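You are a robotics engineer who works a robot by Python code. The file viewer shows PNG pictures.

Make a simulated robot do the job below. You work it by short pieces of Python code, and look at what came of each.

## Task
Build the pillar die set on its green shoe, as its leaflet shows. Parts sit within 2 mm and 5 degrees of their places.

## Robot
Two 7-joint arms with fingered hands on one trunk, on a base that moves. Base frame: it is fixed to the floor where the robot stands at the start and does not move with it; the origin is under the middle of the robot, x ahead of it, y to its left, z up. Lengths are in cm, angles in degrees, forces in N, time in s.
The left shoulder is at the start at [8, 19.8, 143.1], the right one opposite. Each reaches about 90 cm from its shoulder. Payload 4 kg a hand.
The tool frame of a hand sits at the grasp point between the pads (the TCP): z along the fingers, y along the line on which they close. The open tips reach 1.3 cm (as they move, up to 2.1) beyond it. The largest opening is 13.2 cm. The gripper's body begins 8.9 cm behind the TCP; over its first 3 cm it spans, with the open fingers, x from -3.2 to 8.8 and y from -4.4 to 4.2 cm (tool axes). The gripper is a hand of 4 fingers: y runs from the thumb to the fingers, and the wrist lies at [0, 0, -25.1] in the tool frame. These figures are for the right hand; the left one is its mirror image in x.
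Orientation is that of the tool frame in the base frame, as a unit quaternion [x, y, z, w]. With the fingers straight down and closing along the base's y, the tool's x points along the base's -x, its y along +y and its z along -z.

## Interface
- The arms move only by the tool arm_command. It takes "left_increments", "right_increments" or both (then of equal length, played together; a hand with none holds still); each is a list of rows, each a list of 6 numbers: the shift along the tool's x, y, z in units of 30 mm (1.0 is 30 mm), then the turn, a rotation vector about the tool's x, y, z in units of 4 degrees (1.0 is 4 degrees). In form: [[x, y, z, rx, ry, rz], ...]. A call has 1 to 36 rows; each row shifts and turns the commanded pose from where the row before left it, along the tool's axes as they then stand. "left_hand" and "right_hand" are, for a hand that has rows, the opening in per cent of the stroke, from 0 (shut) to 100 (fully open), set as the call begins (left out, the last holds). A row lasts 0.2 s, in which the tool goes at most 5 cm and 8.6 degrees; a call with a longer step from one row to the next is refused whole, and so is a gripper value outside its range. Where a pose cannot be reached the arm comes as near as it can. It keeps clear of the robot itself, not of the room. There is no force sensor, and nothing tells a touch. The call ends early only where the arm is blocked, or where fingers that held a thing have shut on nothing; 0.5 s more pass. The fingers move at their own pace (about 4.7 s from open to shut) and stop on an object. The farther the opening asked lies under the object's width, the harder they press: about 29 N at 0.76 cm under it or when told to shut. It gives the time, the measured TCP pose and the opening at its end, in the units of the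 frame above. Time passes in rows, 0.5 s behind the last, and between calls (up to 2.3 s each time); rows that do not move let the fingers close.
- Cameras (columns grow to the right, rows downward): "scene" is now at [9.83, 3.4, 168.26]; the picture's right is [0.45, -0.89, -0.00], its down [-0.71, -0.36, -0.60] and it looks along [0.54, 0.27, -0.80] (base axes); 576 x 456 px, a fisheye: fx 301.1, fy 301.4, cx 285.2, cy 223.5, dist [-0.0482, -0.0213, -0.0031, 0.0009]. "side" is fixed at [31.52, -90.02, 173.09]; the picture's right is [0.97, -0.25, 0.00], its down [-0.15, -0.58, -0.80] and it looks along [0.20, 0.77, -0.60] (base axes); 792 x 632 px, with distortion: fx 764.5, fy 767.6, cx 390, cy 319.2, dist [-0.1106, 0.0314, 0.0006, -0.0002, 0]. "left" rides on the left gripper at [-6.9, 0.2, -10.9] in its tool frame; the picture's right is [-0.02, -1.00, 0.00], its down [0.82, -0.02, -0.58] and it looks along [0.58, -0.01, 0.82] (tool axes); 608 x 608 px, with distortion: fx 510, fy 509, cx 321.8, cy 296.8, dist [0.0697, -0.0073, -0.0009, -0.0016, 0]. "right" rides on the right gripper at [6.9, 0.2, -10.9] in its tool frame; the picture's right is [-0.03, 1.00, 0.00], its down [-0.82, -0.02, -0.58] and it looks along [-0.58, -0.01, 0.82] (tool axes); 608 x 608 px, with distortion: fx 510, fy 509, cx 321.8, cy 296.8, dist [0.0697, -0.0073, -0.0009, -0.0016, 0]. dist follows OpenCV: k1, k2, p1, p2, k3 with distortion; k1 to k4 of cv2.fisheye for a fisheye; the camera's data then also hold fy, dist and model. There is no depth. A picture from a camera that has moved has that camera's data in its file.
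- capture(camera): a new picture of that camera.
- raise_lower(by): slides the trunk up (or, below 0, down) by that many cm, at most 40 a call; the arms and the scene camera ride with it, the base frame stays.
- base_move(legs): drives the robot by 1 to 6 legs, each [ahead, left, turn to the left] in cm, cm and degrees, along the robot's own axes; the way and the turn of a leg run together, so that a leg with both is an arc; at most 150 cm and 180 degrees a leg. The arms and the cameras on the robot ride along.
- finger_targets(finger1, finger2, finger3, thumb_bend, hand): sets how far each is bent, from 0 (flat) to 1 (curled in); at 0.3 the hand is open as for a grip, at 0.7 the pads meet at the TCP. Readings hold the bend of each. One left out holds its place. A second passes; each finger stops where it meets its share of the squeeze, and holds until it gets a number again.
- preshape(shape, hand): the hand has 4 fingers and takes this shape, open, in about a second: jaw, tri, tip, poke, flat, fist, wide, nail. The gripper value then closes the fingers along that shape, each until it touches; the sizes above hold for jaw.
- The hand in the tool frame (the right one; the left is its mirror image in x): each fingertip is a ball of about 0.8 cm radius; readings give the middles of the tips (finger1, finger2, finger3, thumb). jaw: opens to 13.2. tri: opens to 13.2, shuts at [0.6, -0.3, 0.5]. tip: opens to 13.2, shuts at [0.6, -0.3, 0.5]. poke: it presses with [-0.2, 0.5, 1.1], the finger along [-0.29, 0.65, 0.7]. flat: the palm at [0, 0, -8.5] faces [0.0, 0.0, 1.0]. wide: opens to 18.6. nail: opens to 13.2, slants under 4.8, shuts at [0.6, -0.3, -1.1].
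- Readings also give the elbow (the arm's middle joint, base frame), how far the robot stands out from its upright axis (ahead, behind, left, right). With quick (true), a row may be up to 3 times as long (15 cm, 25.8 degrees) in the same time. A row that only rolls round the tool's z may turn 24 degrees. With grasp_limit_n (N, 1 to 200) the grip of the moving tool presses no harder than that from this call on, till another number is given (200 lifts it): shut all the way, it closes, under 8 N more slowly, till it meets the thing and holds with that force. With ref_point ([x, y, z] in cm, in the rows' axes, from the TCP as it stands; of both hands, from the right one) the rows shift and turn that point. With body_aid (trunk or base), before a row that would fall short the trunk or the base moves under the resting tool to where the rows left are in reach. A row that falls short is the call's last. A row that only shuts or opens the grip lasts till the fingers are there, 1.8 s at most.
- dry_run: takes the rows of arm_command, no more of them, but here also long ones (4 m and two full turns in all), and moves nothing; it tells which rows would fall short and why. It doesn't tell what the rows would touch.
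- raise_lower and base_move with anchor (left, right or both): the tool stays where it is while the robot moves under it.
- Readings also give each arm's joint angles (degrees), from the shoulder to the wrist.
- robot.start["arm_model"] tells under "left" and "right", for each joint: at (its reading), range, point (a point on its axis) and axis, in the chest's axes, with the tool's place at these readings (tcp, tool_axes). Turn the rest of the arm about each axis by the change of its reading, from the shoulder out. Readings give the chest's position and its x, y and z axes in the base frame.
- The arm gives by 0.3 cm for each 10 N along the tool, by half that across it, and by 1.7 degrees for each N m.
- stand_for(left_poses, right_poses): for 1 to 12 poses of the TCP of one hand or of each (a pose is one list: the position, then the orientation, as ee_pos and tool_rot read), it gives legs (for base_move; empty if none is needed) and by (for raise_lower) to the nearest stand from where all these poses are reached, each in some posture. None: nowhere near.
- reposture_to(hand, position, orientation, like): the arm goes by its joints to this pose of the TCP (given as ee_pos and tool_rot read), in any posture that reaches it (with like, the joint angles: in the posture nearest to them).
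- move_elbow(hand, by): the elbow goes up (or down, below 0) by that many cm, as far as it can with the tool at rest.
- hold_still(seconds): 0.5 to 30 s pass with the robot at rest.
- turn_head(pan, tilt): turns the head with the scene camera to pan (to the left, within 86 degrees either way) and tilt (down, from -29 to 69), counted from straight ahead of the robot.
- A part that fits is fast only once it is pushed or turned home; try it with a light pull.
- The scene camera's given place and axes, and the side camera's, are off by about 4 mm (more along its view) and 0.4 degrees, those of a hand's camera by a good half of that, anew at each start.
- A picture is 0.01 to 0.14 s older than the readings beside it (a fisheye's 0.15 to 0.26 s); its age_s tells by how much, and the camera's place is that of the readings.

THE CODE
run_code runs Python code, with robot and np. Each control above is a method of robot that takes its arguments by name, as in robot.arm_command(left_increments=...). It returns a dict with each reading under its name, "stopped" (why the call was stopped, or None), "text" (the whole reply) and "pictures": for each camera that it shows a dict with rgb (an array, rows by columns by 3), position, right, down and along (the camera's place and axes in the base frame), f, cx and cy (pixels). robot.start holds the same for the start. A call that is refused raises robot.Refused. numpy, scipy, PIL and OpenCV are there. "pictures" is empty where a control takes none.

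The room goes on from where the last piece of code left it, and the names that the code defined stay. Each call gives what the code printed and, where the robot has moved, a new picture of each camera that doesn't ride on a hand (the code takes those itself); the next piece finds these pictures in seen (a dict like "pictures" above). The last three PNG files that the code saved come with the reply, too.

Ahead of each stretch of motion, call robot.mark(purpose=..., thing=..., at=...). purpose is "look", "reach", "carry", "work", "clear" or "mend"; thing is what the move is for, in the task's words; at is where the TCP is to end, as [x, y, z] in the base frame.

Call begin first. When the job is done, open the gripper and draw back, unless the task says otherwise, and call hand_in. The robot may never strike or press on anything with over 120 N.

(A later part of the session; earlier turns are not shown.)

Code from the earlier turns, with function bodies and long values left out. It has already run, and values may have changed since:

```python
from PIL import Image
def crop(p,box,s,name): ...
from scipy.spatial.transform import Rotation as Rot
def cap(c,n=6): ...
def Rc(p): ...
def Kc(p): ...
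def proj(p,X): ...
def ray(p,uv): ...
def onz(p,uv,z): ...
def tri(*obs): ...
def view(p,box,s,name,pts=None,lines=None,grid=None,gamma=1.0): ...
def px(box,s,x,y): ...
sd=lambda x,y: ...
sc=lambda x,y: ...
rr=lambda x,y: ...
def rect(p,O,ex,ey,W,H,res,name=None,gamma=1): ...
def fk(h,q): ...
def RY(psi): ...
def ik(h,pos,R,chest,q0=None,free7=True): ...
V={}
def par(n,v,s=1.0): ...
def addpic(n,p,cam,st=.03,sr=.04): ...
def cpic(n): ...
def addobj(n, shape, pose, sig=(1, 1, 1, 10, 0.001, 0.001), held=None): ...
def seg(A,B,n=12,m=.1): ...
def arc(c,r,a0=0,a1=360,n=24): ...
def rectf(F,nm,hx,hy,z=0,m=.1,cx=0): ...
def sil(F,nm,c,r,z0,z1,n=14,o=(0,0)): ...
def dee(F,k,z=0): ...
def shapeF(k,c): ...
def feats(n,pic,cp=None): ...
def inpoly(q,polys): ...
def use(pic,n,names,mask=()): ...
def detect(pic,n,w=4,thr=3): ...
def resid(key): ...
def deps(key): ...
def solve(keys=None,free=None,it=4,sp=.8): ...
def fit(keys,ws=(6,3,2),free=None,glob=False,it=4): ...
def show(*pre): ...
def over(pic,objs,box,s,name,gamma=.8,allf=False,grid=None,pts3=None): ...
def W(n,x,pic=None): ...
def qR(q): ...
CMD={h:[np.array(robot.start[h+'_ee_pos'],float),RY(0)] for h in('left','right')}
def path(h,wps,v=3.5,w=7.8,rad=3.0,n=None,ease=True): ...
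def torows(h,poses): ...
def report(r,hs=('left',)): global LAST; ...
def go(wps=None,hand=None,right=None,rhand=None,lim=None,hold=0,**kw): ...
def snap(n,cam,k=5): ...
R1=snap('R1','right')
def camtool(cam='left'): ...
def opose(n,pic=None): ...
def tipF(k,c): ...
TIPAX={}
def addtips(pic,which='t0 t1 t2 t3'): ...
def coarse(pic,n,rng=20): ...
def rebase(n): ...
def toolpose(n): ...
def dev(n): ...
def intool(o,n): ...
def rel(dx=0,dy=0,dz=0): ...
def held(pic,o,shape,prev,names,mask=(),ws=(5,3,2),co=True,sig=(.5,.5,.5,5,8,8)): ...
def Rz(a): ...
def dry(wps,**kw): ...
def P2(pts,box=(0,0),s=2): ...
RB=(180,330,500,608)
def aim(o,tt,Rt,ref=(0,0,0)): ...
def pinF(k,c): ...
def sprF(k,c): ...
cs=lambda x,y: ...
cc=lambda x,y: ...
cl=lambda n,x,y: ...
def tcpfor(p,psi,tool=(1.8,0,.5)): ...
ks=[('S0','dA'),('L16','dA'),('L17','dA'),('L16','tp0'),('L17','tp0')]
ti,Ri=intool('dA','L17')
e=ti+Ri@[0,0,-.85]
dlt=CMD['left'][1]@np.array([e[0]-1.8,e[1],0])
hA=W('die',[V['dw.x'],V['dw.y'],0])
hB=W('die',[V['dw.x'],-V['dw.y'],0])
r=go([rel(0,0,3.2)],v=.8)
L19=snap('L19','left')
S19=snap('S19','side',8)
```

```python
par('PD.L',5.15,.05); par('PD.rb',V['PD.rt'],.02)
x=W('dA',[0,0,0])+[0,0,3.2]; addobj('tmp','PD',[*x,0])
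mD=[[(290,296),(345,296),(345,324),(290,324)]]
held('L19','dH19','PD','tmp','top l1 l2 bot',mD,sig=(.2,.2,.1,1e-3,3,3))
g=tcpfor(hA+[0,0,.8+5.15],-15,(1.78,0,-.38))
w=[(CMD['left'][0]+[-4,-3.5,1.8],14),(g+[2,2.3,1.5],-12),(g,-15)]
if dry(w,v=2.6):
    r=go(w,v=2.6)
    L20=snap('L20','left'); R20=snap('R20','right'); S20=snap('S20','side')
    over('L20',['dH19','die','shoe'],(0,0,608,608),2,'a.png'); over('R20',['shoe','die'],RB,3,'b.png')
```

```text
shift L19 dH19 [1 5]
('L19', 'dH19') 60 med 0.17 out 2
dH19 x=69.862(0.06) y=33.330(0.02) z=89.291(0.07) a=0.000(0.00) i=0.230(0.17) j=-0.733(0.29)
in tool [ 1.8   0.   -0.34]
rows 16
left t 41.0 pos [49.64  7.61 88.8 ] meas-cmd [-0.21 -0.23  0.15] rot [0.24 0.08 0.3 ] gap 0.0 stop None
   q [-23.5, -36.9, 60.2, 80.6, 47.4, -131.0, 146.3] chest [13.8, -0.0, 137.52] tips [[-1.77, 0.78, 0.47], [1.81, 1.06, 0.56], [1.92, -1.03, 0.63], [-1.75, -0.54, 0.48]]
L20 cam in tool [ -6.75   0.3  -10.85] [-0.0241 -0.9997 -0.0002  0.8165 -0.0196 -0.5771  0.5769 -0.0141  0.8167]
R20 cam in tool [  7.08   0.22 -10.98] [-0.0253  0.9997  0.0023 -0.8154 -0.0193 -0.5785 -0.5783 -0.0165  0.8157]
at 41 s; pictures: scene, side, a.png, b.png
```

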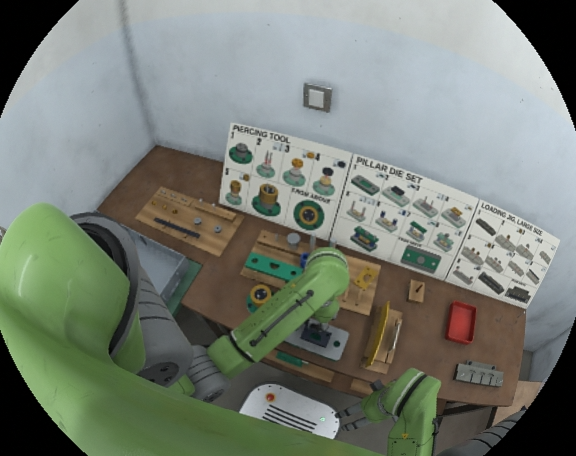

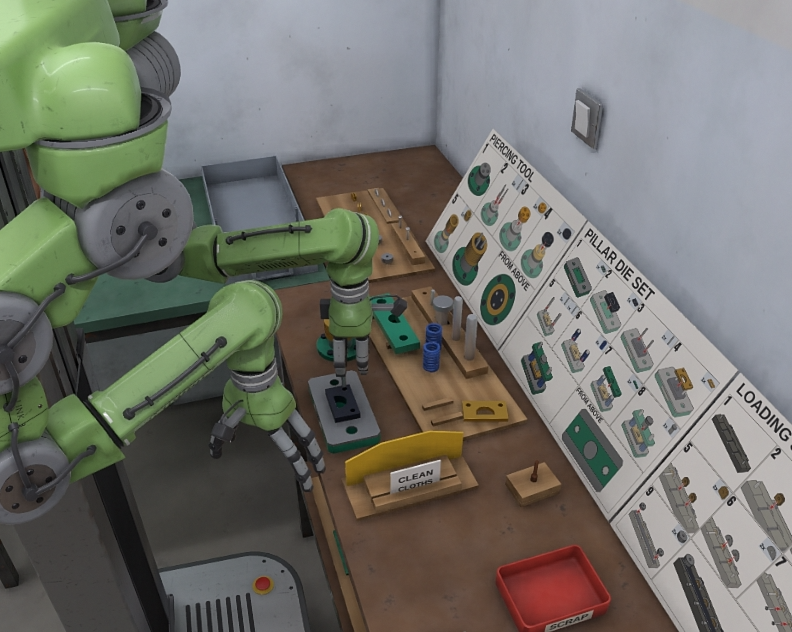

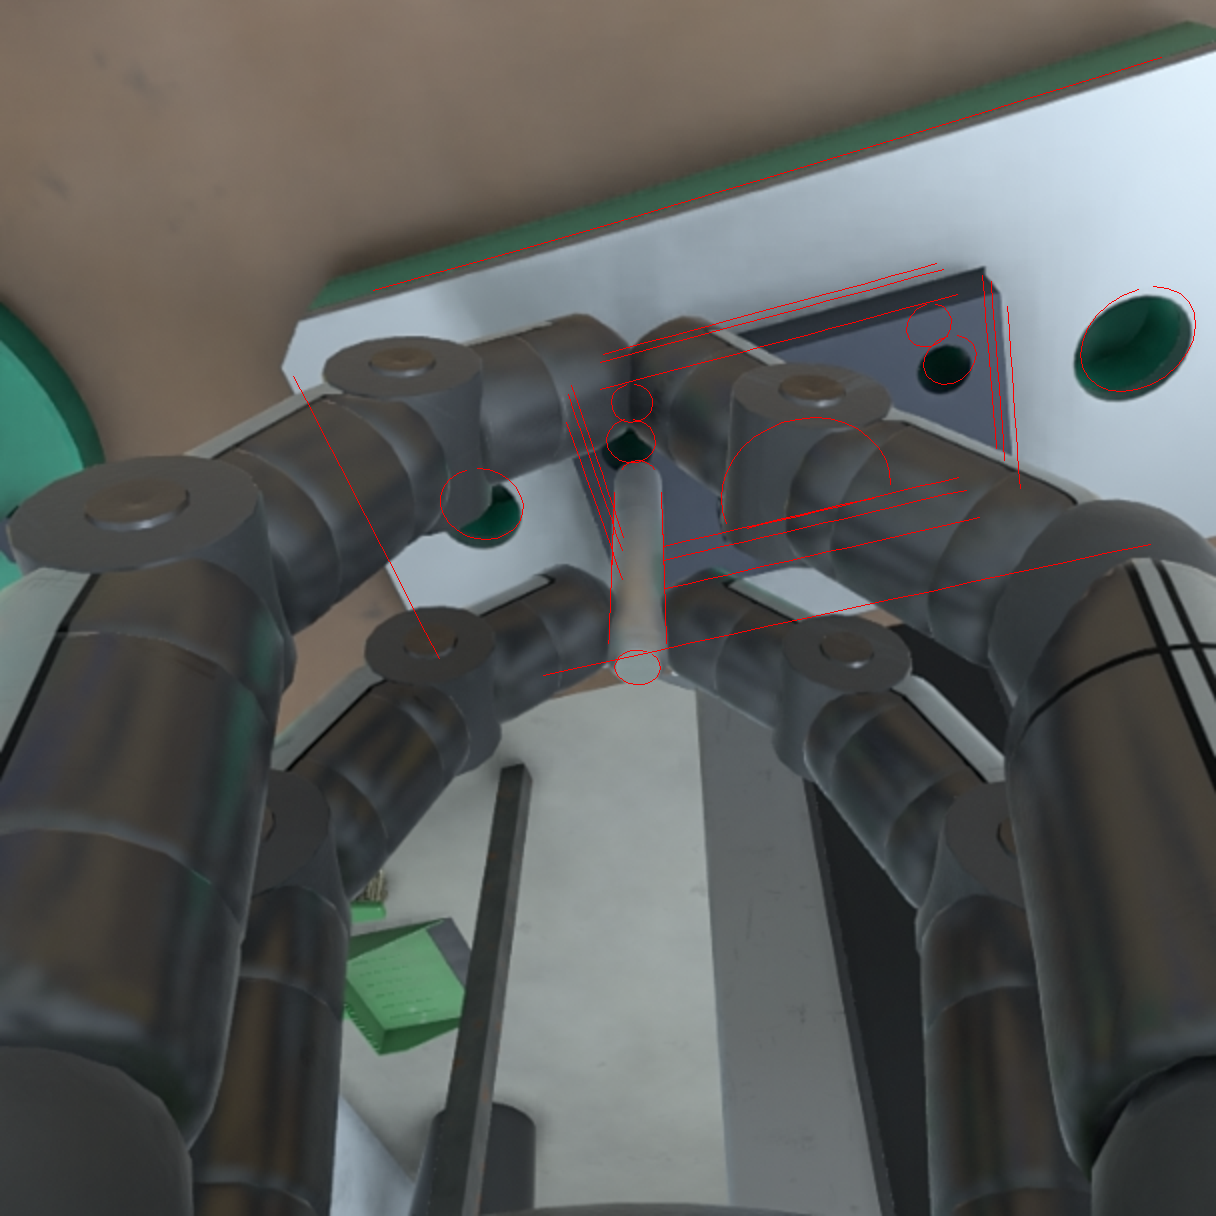

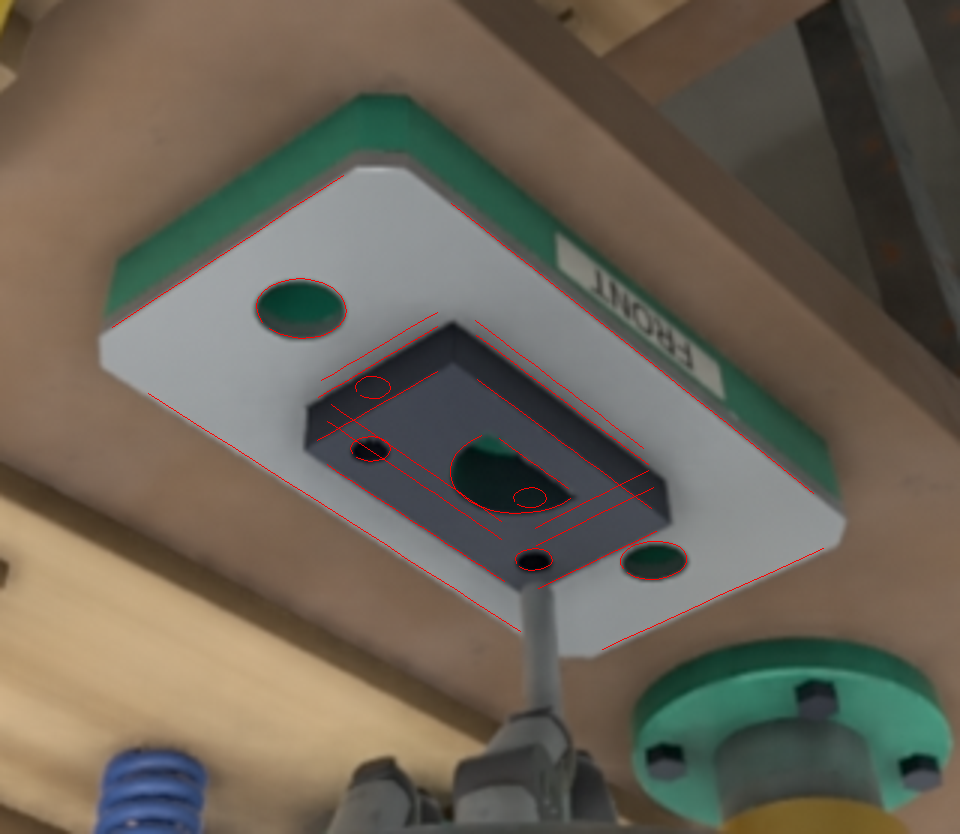

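```python
mC=[P2([(0,470),(180,445),(320,375),(340,335),(470,330),(580,305),(632,335),(680,308),(790,355),(900,375),(905,410),(1090,492),(1216,520),(1216,1216),(935,1216),(910,930),(765,730),(662,670),(662,585),(715,560),(820,608),(900,622),(985,640),(850,620),(780,565),(715,545),(712,500),(660,460),(630,438),(500,490),(490,520),(450,540),(400,560),(305,635),(365,625),(470,600),(565,555),(612,585),(612,670),(505,730),(360,900),(330,1216),(0,1216)])]
PINM=P2([(600,450),(675,450),(680,700),(600,700)])
def locL(n,mask,die='oB oR oF oL dR dL',shoe='oB hR hL oF pB',o2='die'):
    use(n,'shoe',shoe,mask); ks=[(n,'shoe')]
    if die: use(n,o2,die,mask); ks.append((n,o2))
    fit(ks,(7,4,2),[n]); return ks
def locR(n,mask=(),die='oF oR dR Da Df',shoe='oF oR oL hR hL',o2='die'):
    use(n,'shoe',shoe,mask); ks=[(n,'shoe')]
    if die: use(n,o2,die,mask); ks.append((n,o2))
    fit(ks,(4,2,2),[n]); return ks
kl=locL('L20',mC+[PINM]); kr=locR('R20')
held('L20','dH20','PD','dH19','top l1 l2 bot',mD,sig=(.05,.05,.05,1e-3,2,2),co=False,ws=(3,2))
use('R20','dH20','m1 m2 bot'); use('S20','dH20','m1 m2'); use('S20','die','oF oB oL oR dL dR')
fit([('L20','dH20'),('R20','dH20')],(3,2),['dH20']); show('dH20','L20'); dev('L20')
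print('tip-hole',W('dH20',[0,0,-5.15])-hA)
over('L20',['dH20','die','shoe'],(150,0,608,400),2.6,'a.png'); over('R20',['shoe','die','dH20'],(290,460,420,590),8,'b.png'); over('S20',['die','dH20'],(310,350,380,430),12,'c.png')
```

```text
('L20', 'shoe') 61 med 0.40 out 0
('L20', 'die') 37 med 0.11 out 0
('R20', 'shoe') 84 med 0.13 out 0
('R20', 'die') 72 med 0.27 out 0
('L20', 'dH20') 59 med 0.32 out 6
dH20 x=47.940(0.03) y=8.125(0.01) z=89.023(0.04) a=-35.002(0.00) i=0.079(0.15) j=-0.768(0.21)
in tool [ 1.79 -0.   -0.35]
('L20', 'dH20') 59 med 0.30 out 6
('R20', 'dH20') 40 med 0.24 out 5
dH20 x=47.940(0.01) y=8.124(0.01) z=89.023(0.01) a=-35.002(0.00) i=0.115(0.14) j=-0.722(0.18)
L20 p0=0.071(0.03) p1=-0.142(0.03) p2=-0.053(0.02) p3=-0.072(0.09) p4=0.020(0.08) p5=-0.065(0.05)
L20 true-cmd [-0.18 -0.17  0.02] [ 0.3  -0.03  0.23]
tip-hole [-0.12 -0.17  0.79]
at 41 s; pictures: a.png, b.png, c.png
```

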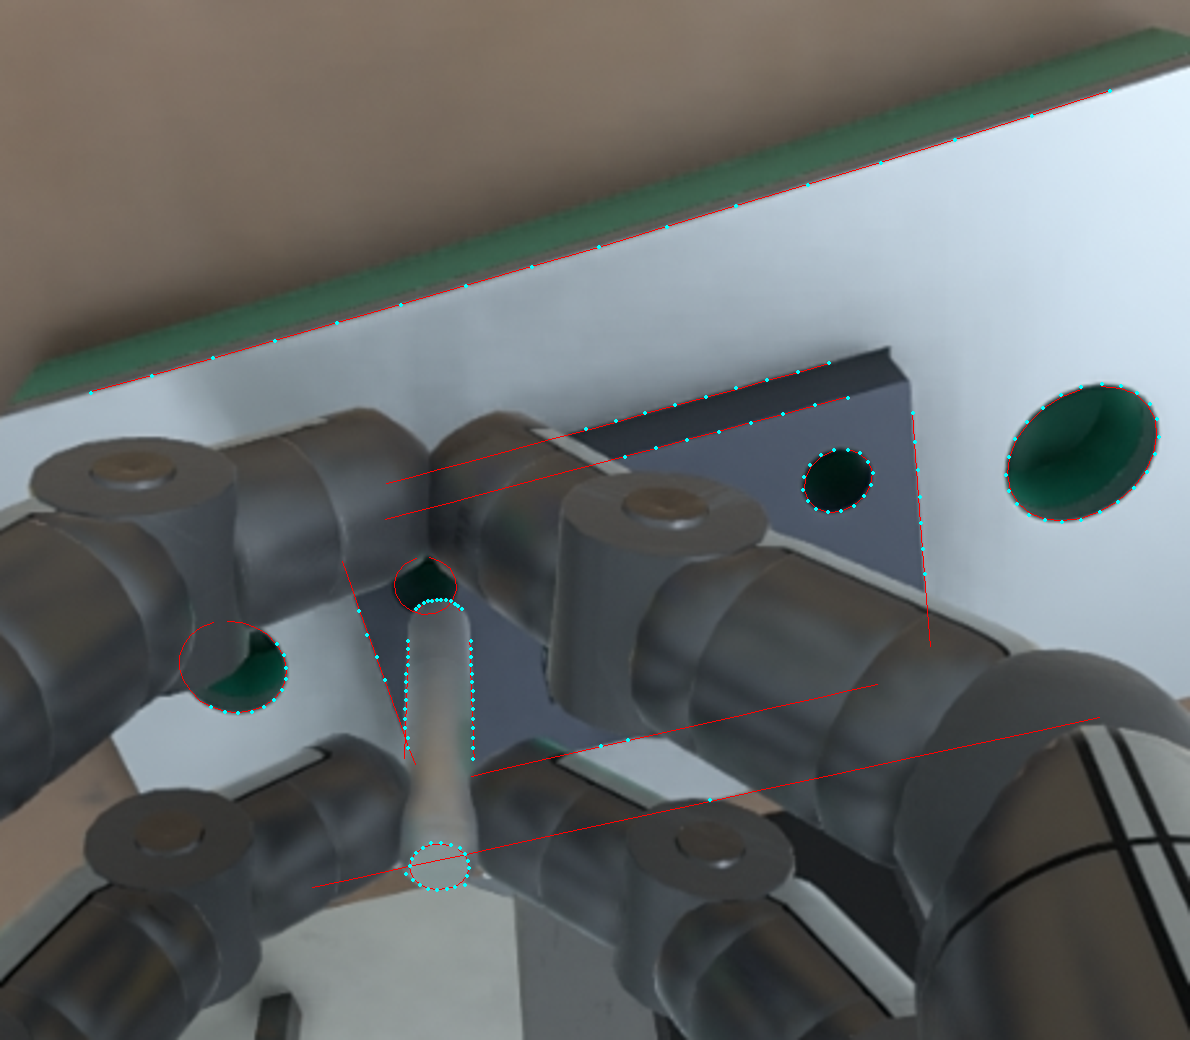

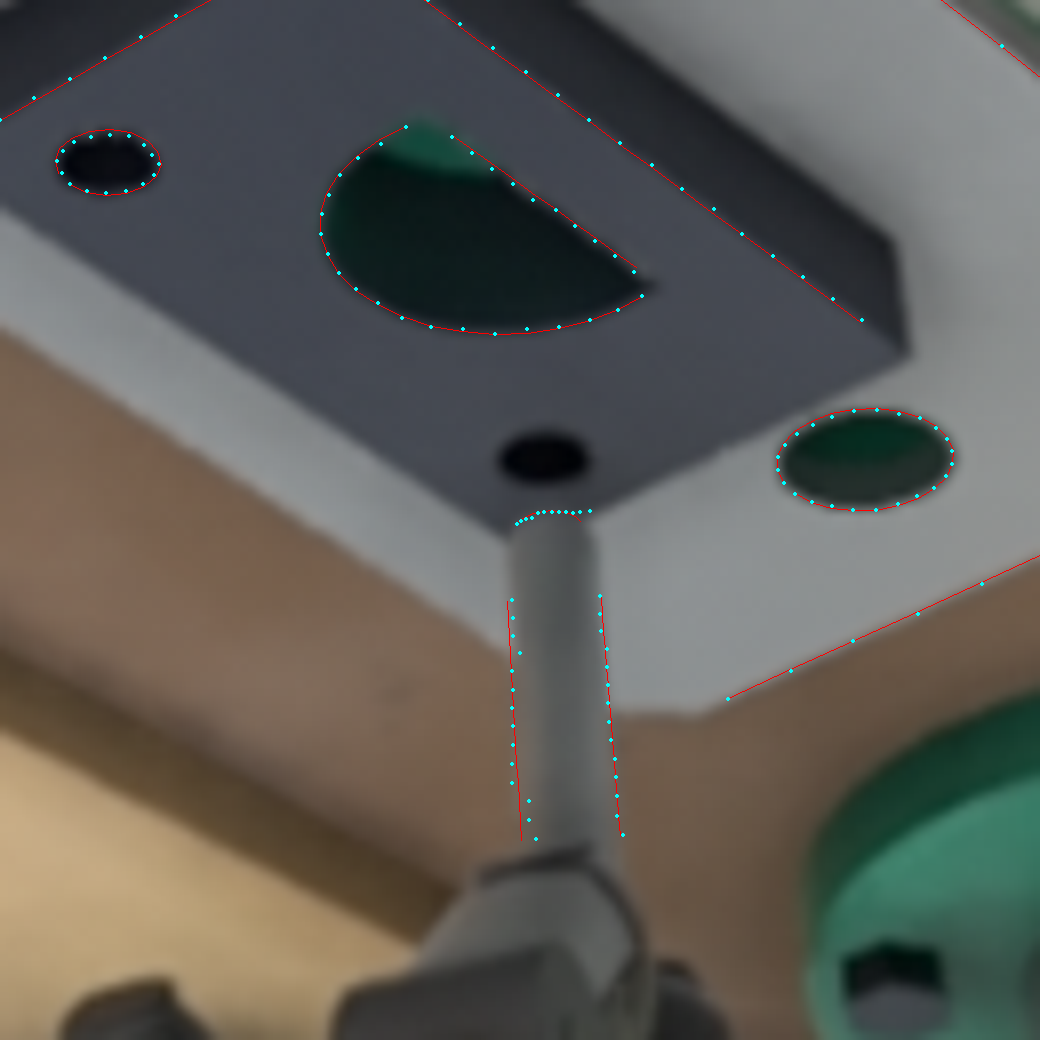

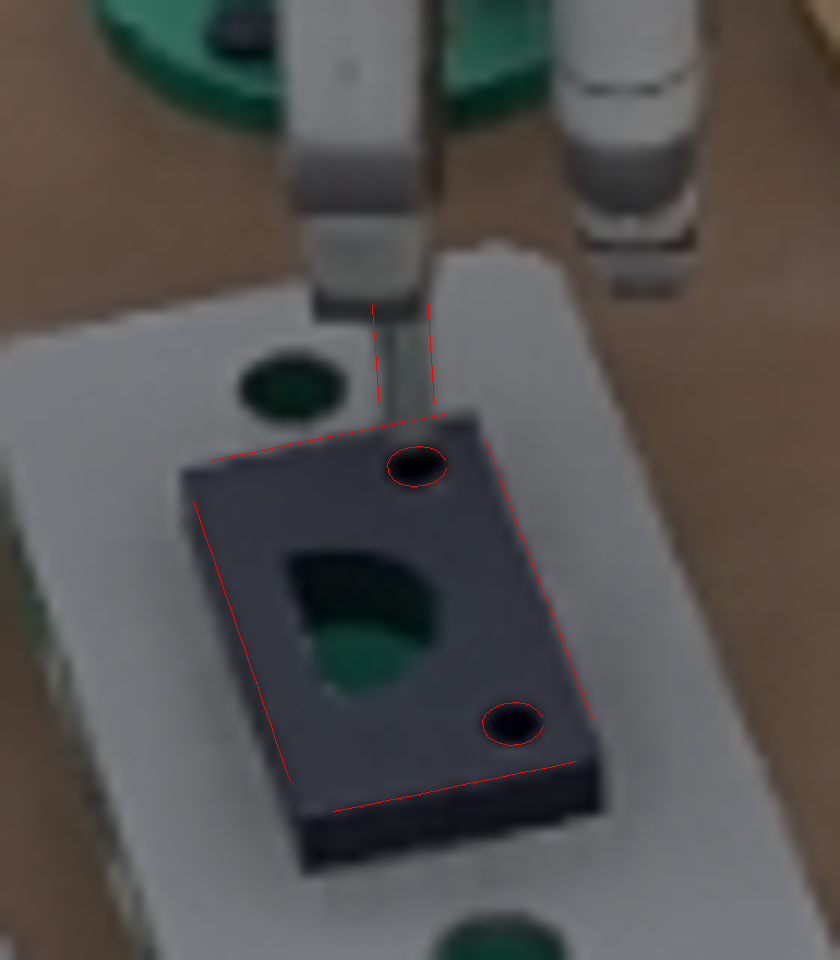

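```python
def aimpin(o,tt,L,gain=1):
    t,R=opose(o); z=R[:,2]; M=Rot.from_rotvec(gain*np.cross(z,[0,0,1])).as_matrix(); return aim(o,tt,M@R,(0,0,-L))
CNT=[20]
def lookpin(prev,hole,shape='PD',names='top l1 l2 bot',mask=mD,rn='m1 m2 bot',dieL='oB oR oF oL dR dL',dieR='oF oR Da Df',o2='die',shR='oF oR oL hR hL',fm=None,rbox=(250,440,420,600),sig=(.05,.05,.1,1e-3,2,2),shL='oB hR hL oF pB',rmask=()):
    CNT[0]+=1; n=CNT[0]; l,rn_,o=f'L{n}',f'R{n}',f'h{n}'
    snap(l,'left'); snap(rn_,'right')
    locL(l,(fm or mC)+[PINM],dieL,shL,o2); locR(rn_,rmask,dieR,shR,o2)
    held(l,o,shape,prev,names,mask,sig=sig,co=False,ws=(4,2))
    if rn:
        use(rn_,o,rn,rmask); fit([(l,o),(rn_,o)],(3,2),[o])
    show(o); dev(l); print('tip-hole',W(o,[0,0,-V[shape+'.L']])-hole)
    over(l,[o,o2,'shoe'],(120,60,520,400),3,'a.png'); over(rn_,['shoe',o],rbox,6,'b.png'); return o
r=go([aimpin('dH20',hA+[0,0,.15],5.15)],v=.4)
o=lookpin('dH20',hA)
```

```text
rows 2
left t 41.7 pos [49.99  7.82 88.28] meas-cmd [-0.04 -0.2   0.29] rot [ 0.09 -0.03  0.29] gap 0.0 stop None
   q [-22.5, -35.7, 59.5, 79.3, 47.8, -130.5, 145.2] chest [13.82, -0.0, 137.52] tips [[-1.77, 0.78, 0.47], [1.81, 1.06, 0.56], [1.92, -1.03, 0.63], [-1.75, -0.54, 0.48]]
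L21 cam in tool [ -6.85   0.12 -10.7 ] [-0.0235 -0.9997 -0.0012  0.8158 -0.0185 -0.578   0.5778 -0.0145  0.8161]
R21 cam in tool [  7.07   0.22 -10.98] [-0.0252  0.9997  0.0022 -0.8155 -0.0193 -0.5785 -0.5782 -0.0164  0.8157]
('L21', 'shoe') 66 med 0.36 out 0
('L21', 'die') 34 med 0.17 out 0
('R21', 'shoe') 84 med 0.13 out 0
('R21', 'die') 56 med 0.26 out 0
('L21', 'h21') 59 med 0.36 out 7
h21 x=48.261(0.04) y=8.262(0.01) z=88.506(0.05) a=-35.046(0.00) i=-0.173(0.15) j=-0.009(0.23)
in tool [ 1.76 -0.   -0.39]
('L21', 'h21') 59 med 0.37 out 8
('R21', 'h21') 38 med 0.28 out 2
h21 x=48.225(0.01) y=8.269(0.01) z=88.459(0.01) a=-35.046(0.00) i=-0.166(0.15) j=-0.091(0.19)
L21 true-cmd [-0.07 -0.21  0.11] [ 0.14 -0.02  0.18]
tip-hole [ 0.11 -0.05  0.23]
at 42 s; pictures: scene, side, a.png, b.png
```

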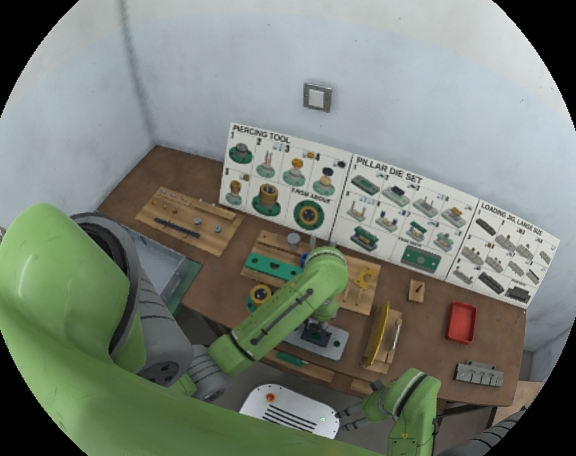

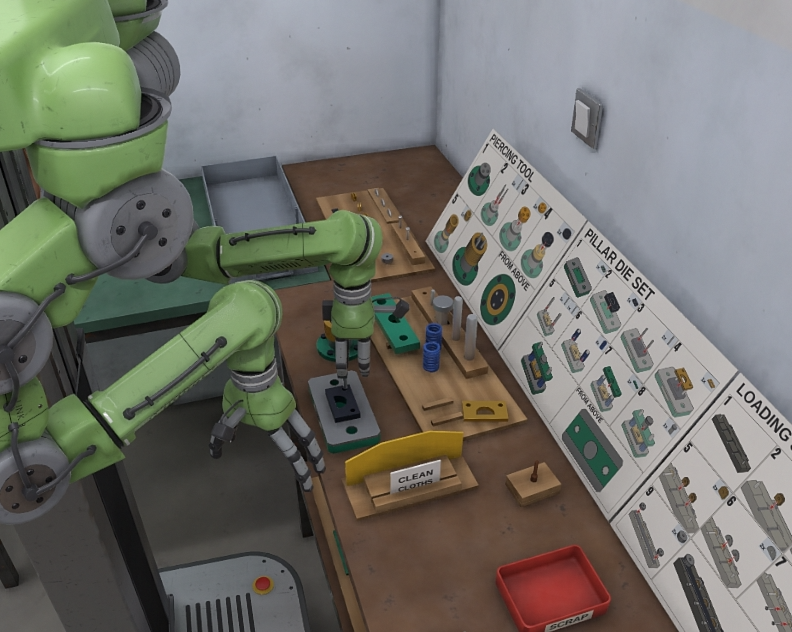

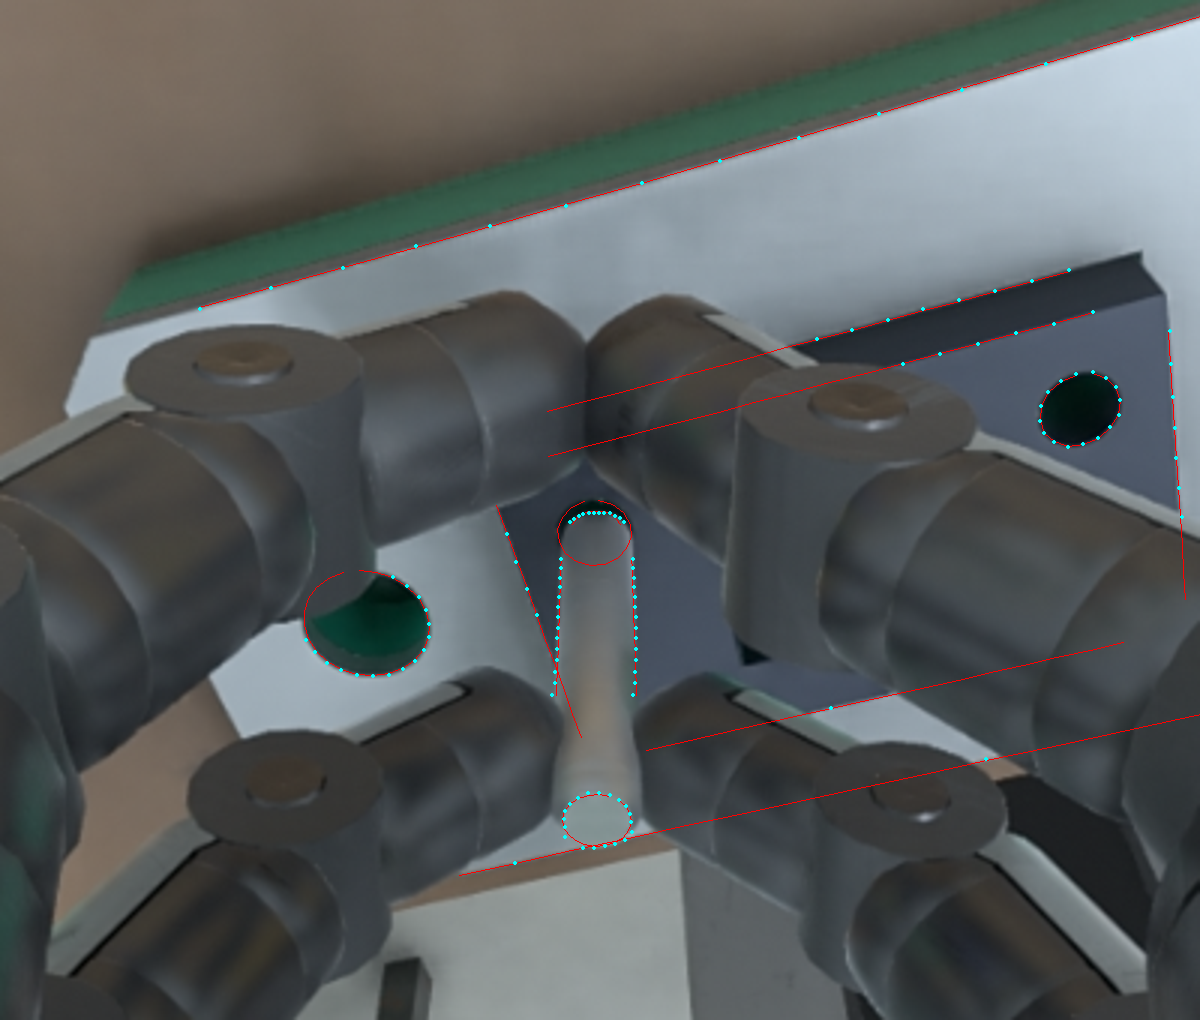

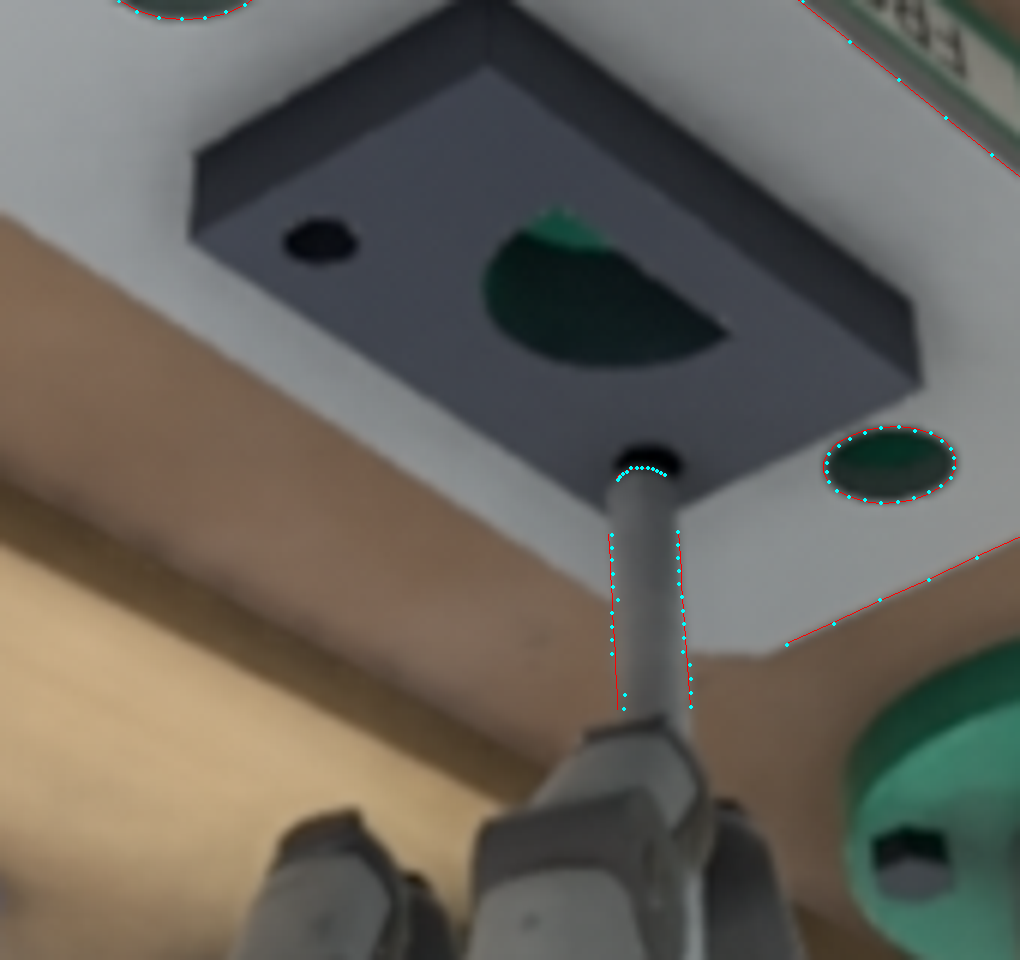

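```python
r=go([aimpin(o,hA+[0,0,.12],5.15,0),aimpin(o,hA+[0,0,-.7],5.15,0)],v=.22,rad=0)
o=lookpin(o,hA,names='top l1 l2',mask=mD+[[(290,200),(345,200),(345,250),(290,250)]],rn='')
```

```text
rows 7
left t 43.4 pos [49.72  7.77 87.21] meas-cmd [-0.2  -0.3   0.15] rot [ 0.09 -0.03  0.29] gap 0.0 stop None
   q [-22.6, -35.3, 57.9, 79.2, 46.3, -128.3, 143.9] chest [13.8, -0.0, 137.52] tips [[-1.77, 0.78, 0.47], [1.81, 1.06, 0.56], [1.92, -1.03, 0.63], [-1.75, -0.54, 0.48]]
L22 cam in tool [ -7.02   0.16 -10.84] [-0.0245 -0.9997 -0.0022  0.8159 -0.0187 -0.5779  0.5776 -0.016   0.8161]
R22 cam in tool [  7.08   0.22 -10.98] [-0.0252  0.9997  0.0023 -0.8154 -0.0193 -0.5785 -0.5783 -0.0165  0.8157]
('L22', 'shoe') 61 med 0.33 out 1
('L22', 'die') 32 med 0.19 out 0
('R22', 'shoe') 84 med 0.10 out 0
('R22', 'die') 55 med 0.26 out 0
('L22', 'h22') 43 med 0.24 out 2
h22 x=48.081(0.04) y=8.278(0.01) z=87.558(0.05) a=-34.979(0.00) i=-0.255(0.34) j=-1.241(1.27)
in tool [ 1.78 -0.01 -0.39]
h22 x=48.081(0.04) y=8.278(0.01) z=87.558(0.05) a=-34.979(0.00) i=-0.255(0.34) j=-1.241(1.27)
L22 true-cmd [-0.12 -0.23  0.09] [0.06 0.   0.25]
tip-hole [ 0.07 -0.05 -0.67]
at 43 s; pictures: scene, side, a.png, b.png
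```

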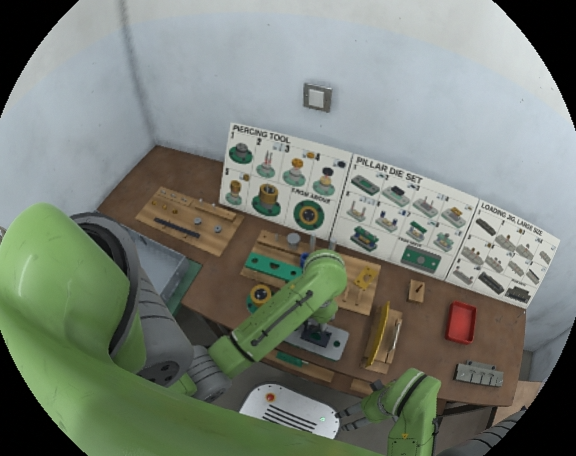

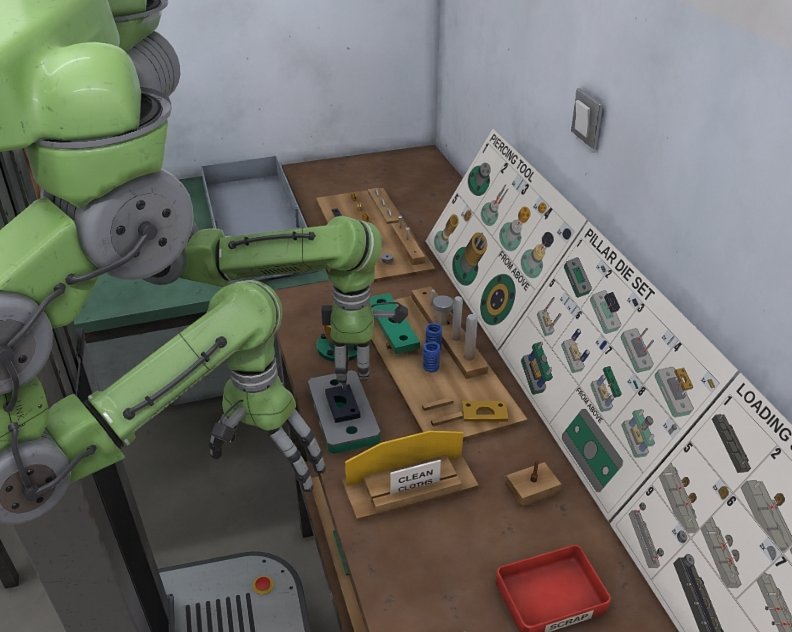

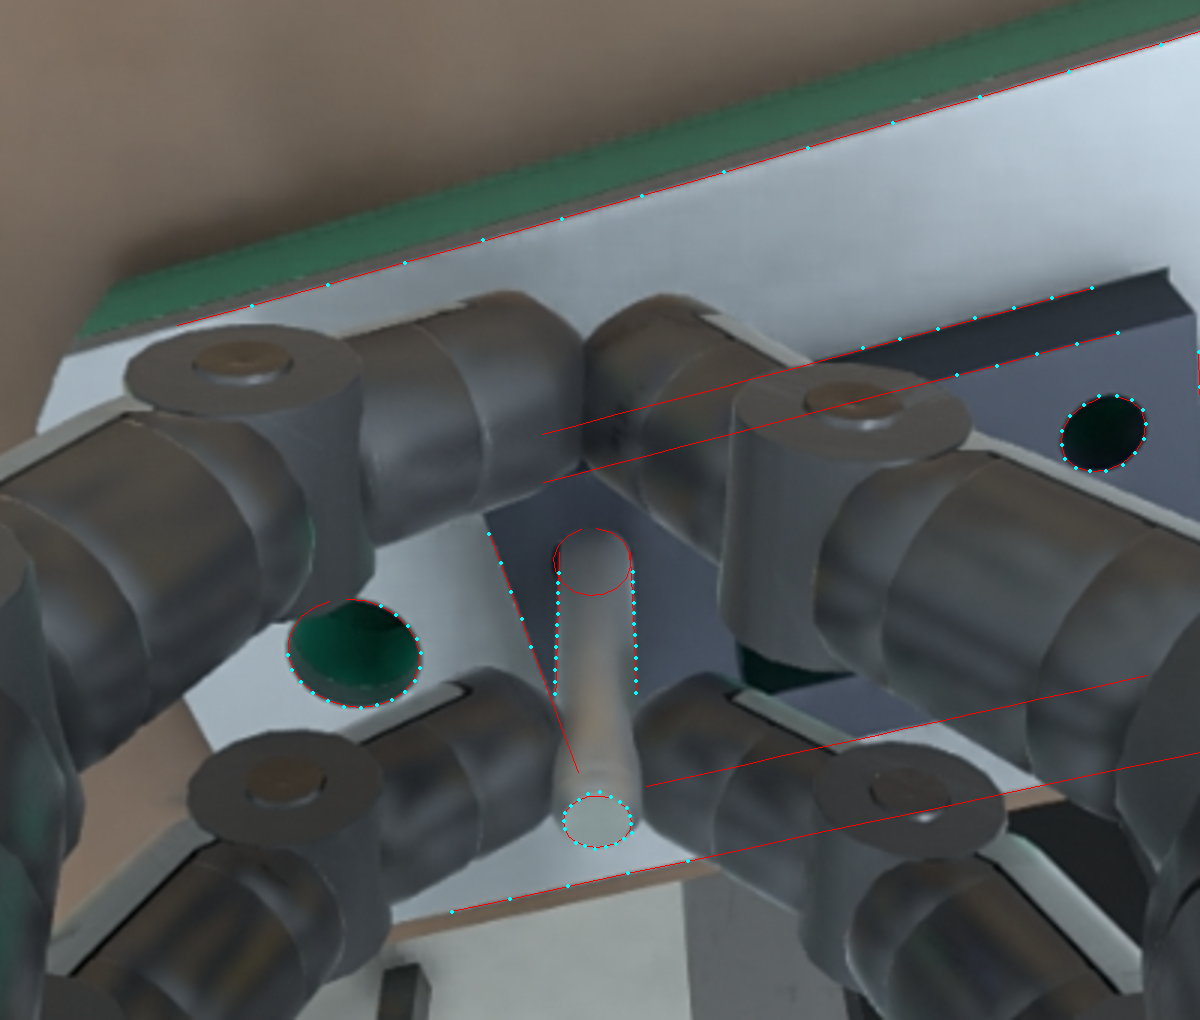

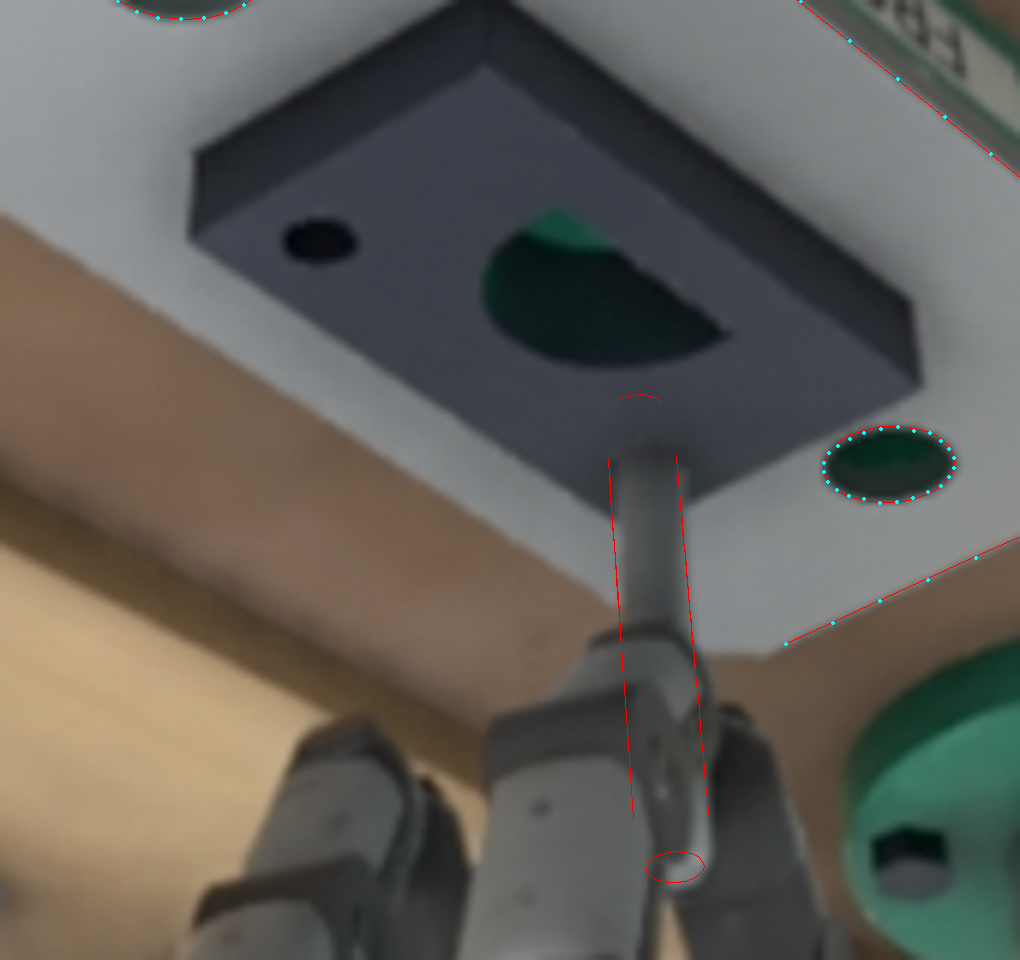

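```python
robot.mark(purpose='work',thing='dowel',at=list(np.round(CMD['left'][0]+[0,0,-2.3],1)))
r=go([rel(.03,.03,-.4),rel(.03,.03,-2.3)],v=.4,rad=0)
o=lookpin(o,hA,names='top',rn='',sig=(.02,.02,.5,1e-3,1e-3,1e-3),dieR='oF oR')
```

```text
rows 8
left t 45.0 pos [49.9   7.79 84.89] meas-cmd [-0.05 -0.31  0.13] rot [ 0.09 -0.03  0.29] gap 0.0 stop None
   q [-22.5, -33.6, 54.3, 78.1, 43.3, -123.4, 140.8] chest [13.79, -0.0, 137.53] tips [[-1.77, 0.78, 0.47], [1.85, 0.84, 0.54], [1.92, -1.03, 0.63], [-1.8, -0.47, 0.42]]
L23 cam in tool [ -6.83   0.26 -10.99] [-0.0251 -0.9997 -0.0015  0.8147 -0.0196 -0.5796  0.5794 -0.0157  0.8149]
R23 cam in tool [  7.08   0.21 -10.98] [-0.0253  0.9997  0.0023 -0.8154 -0.0193 -0.5786 -0.5783 -0.0165  0.8156]
('L23', 'shoe') 34 med 0.20 out 1
('L23', 'die') 16 med 0.25 out 1
('R23', 'shoe') 84 med 0.13 out 0
('R23', 'die') 26 med 0.29 out 0
('L23', 'h23') 20 med 0.25 out 1
h23 x=48.138(0.02) y=8.291(0.01) z=85.390(0.03) a=-34.882(0.00) i=-0.205(0.00) j=-1.171(0.00)
in tool [ 1.77 -0.01 -0.46]
h23 x=48.138(0.02) y=8.291(0.01) z=85.390(0.03) a=-34.882(0.00) i=-0.205(0.00) j=-1.171(0.00)
L23 true-cmd [-0.1  -0.25  0.15] [0.11 0.07 0.35]
tip-hole [ 0.12 -0.03 -2.84]
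at 45 s; pictures: scene, side, a.png, b.png
```

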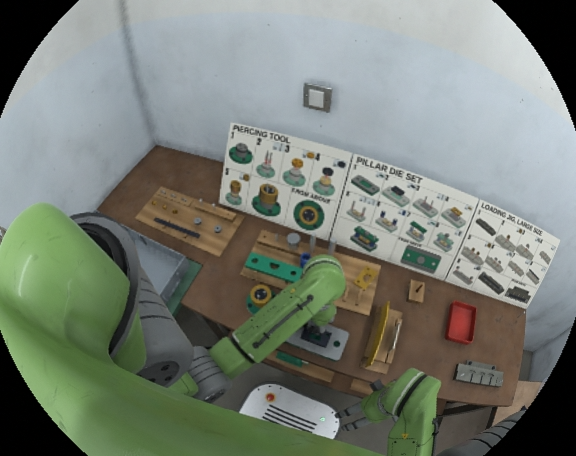

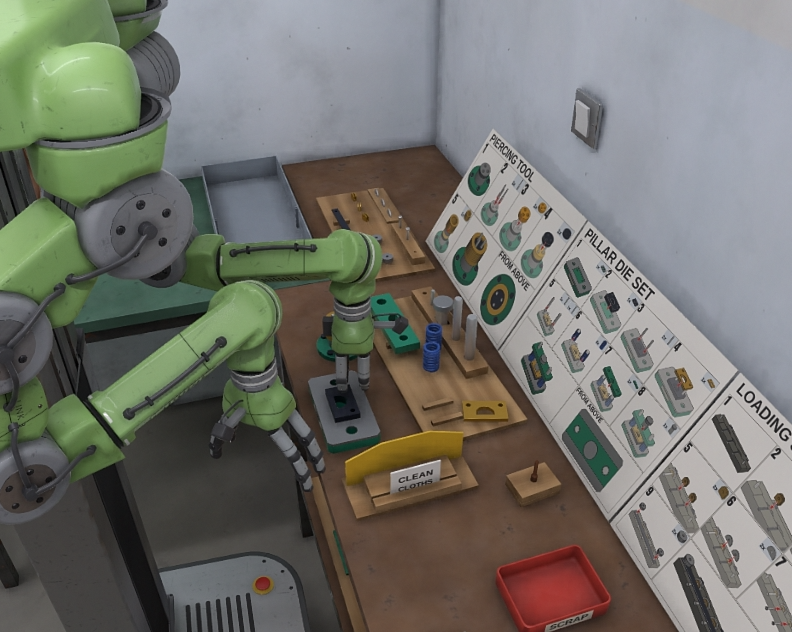

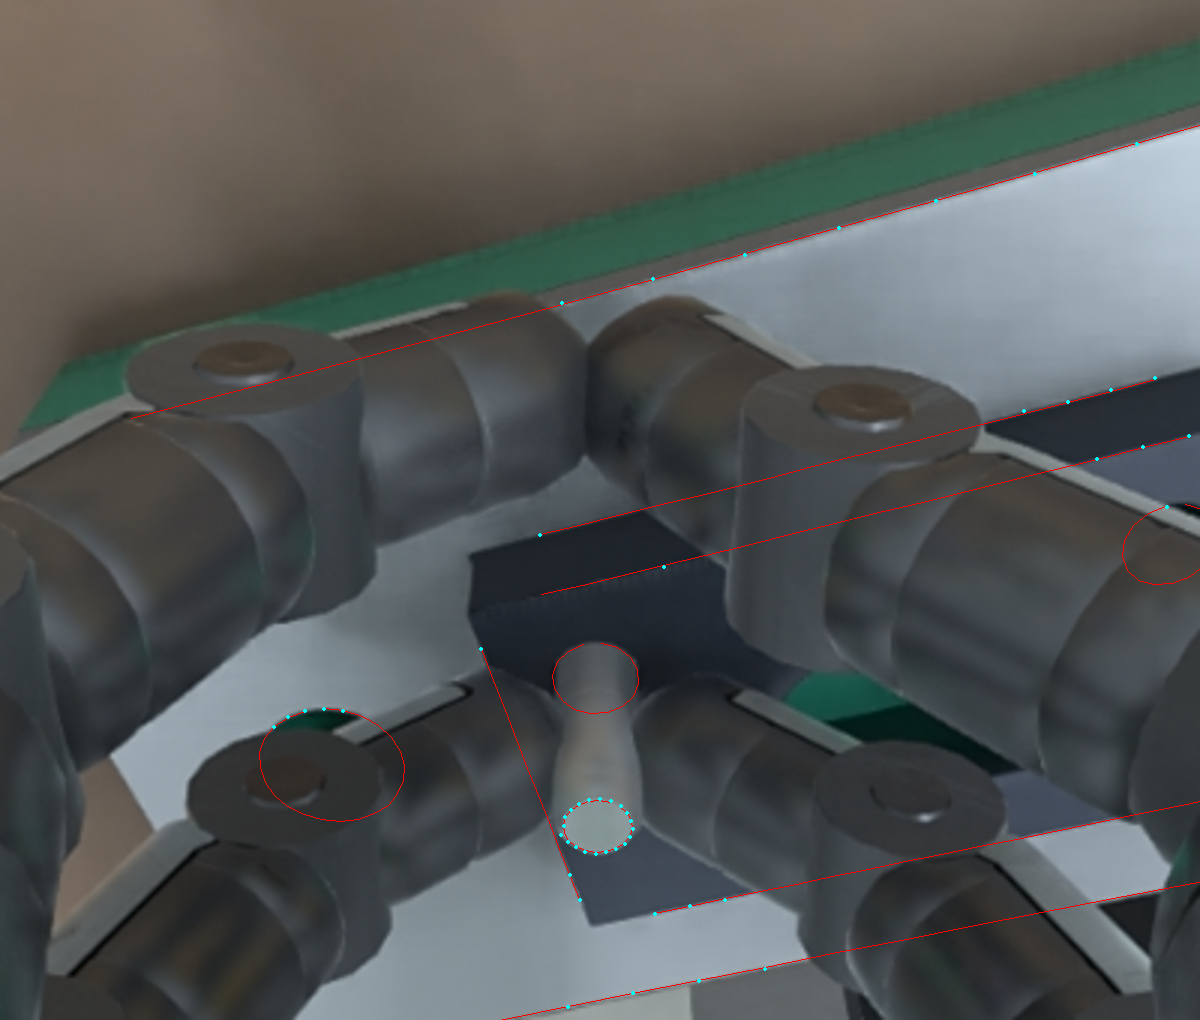

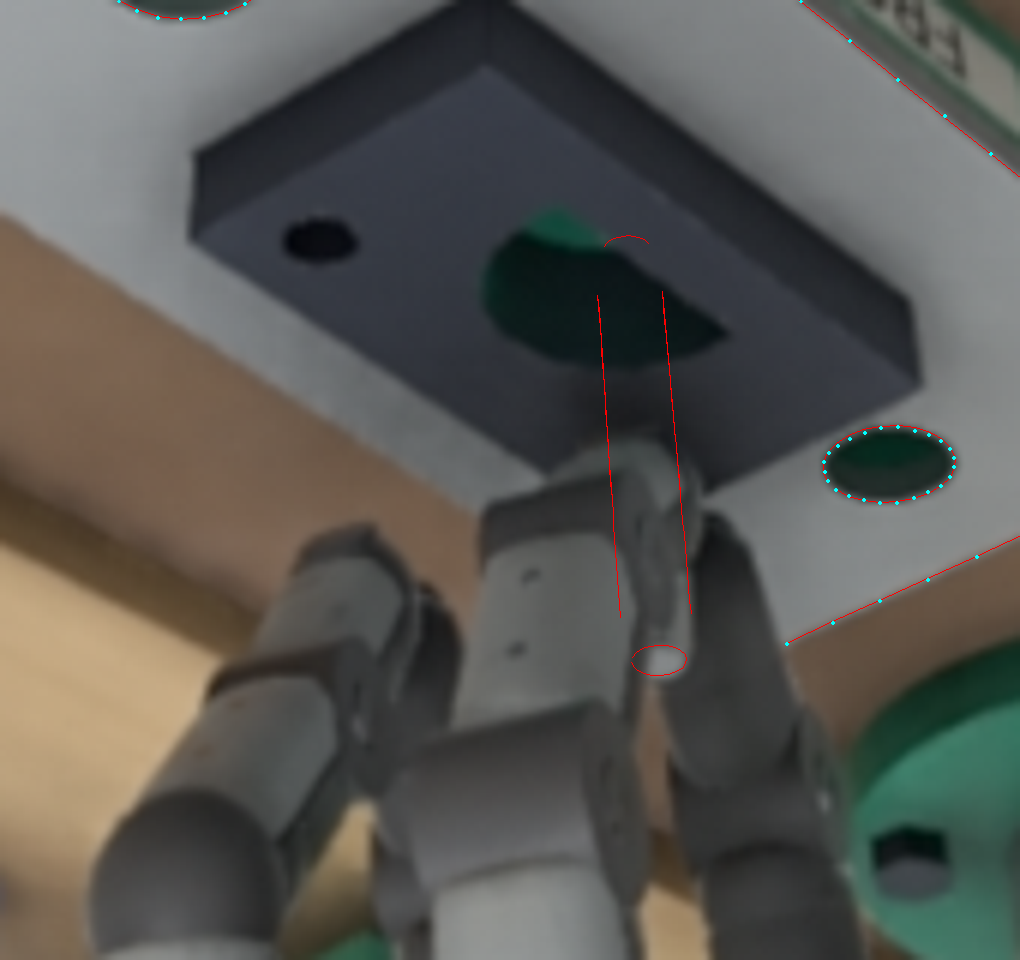

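```python
print('shoe bottom',tri((cpic('R20'),px(RB,3,365,95)),(cpic('S0'),px((290,260),5,190,950))))
r=go([rel(0,0,-.3)],v=.15)
o=lookpin(o,hA,names='top',rn='',sig=(.02,.02,.5,1e-3,1e-3,1e-3),dieR='oF oR')
view(R1,(150,520,550,608),3,'c.png'); Image.open('c.png').rotate(180).save('c.png')
```

```text
shoe bottom (array([42.7 , -4.13, 81.6 ]), [0.2, 0.2])
rows 2
left t 45.7 pos [49.88  7.95 84.78] meas-cmd [-0.07 -0.15  0.32] rot [0.01 0.22 0.29] gap 0.0 stop None
   q [-22.5, -33.4, 53.9, 77.9, 43.0, -122.9, 140.4] chest [13.75, -0.0, 137.53] tips [[-1.77, 0.78, 0.47], [1.84, 0.86, 0.47], [1.85, -0.93, 0.5], [-1.7, -0.48, 0.55]]
L24 cam in tool [ -6.83  -0.01 -10.83] [-0.0225 -0.9997  0.0014  0.817  -0.0192 -0.5763  0.5762 -0.0118  0.8173]
R24 cam in tool [  7.07   0.21 -10.98] [-0.0252  0.9997  0.0017 -0.8163 -0.0196 -0.5773 -0.5771 -0.0159  0.8165]
('L24', 'shoe') 31 med 0.19 out 1
('L24', 'die') 17 med 0.23 out 3
('R24', 'shoe') 84 med 0.12 out 0
('R24', 'die') 26 med 0.32 out 0
('L24', 'h24') 20 med 0.40 out 1
h24 x=48.118(0.02) y=8.272(0.01) z=85.302(0.03) a=-35.009(0.00) i=-0.143(0.00) j=-1.183(0.00)
in tool [ 1.77 -0.03 -0.59]
h24 x=48.118(0.02) y=8.272(0.01) z=85.302(0.03) a=-35.009(0.00) i=-0.143(0.00) j=-1.183(0.00)
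L24 true-cmd [-0.12 -0.25  0.23] [0.18 0.06 0.22]
tip-hole [ 0.1  -0.04 -2.93]
at 46 s; pictures: scene, side, a.png, b.png, c.png
```

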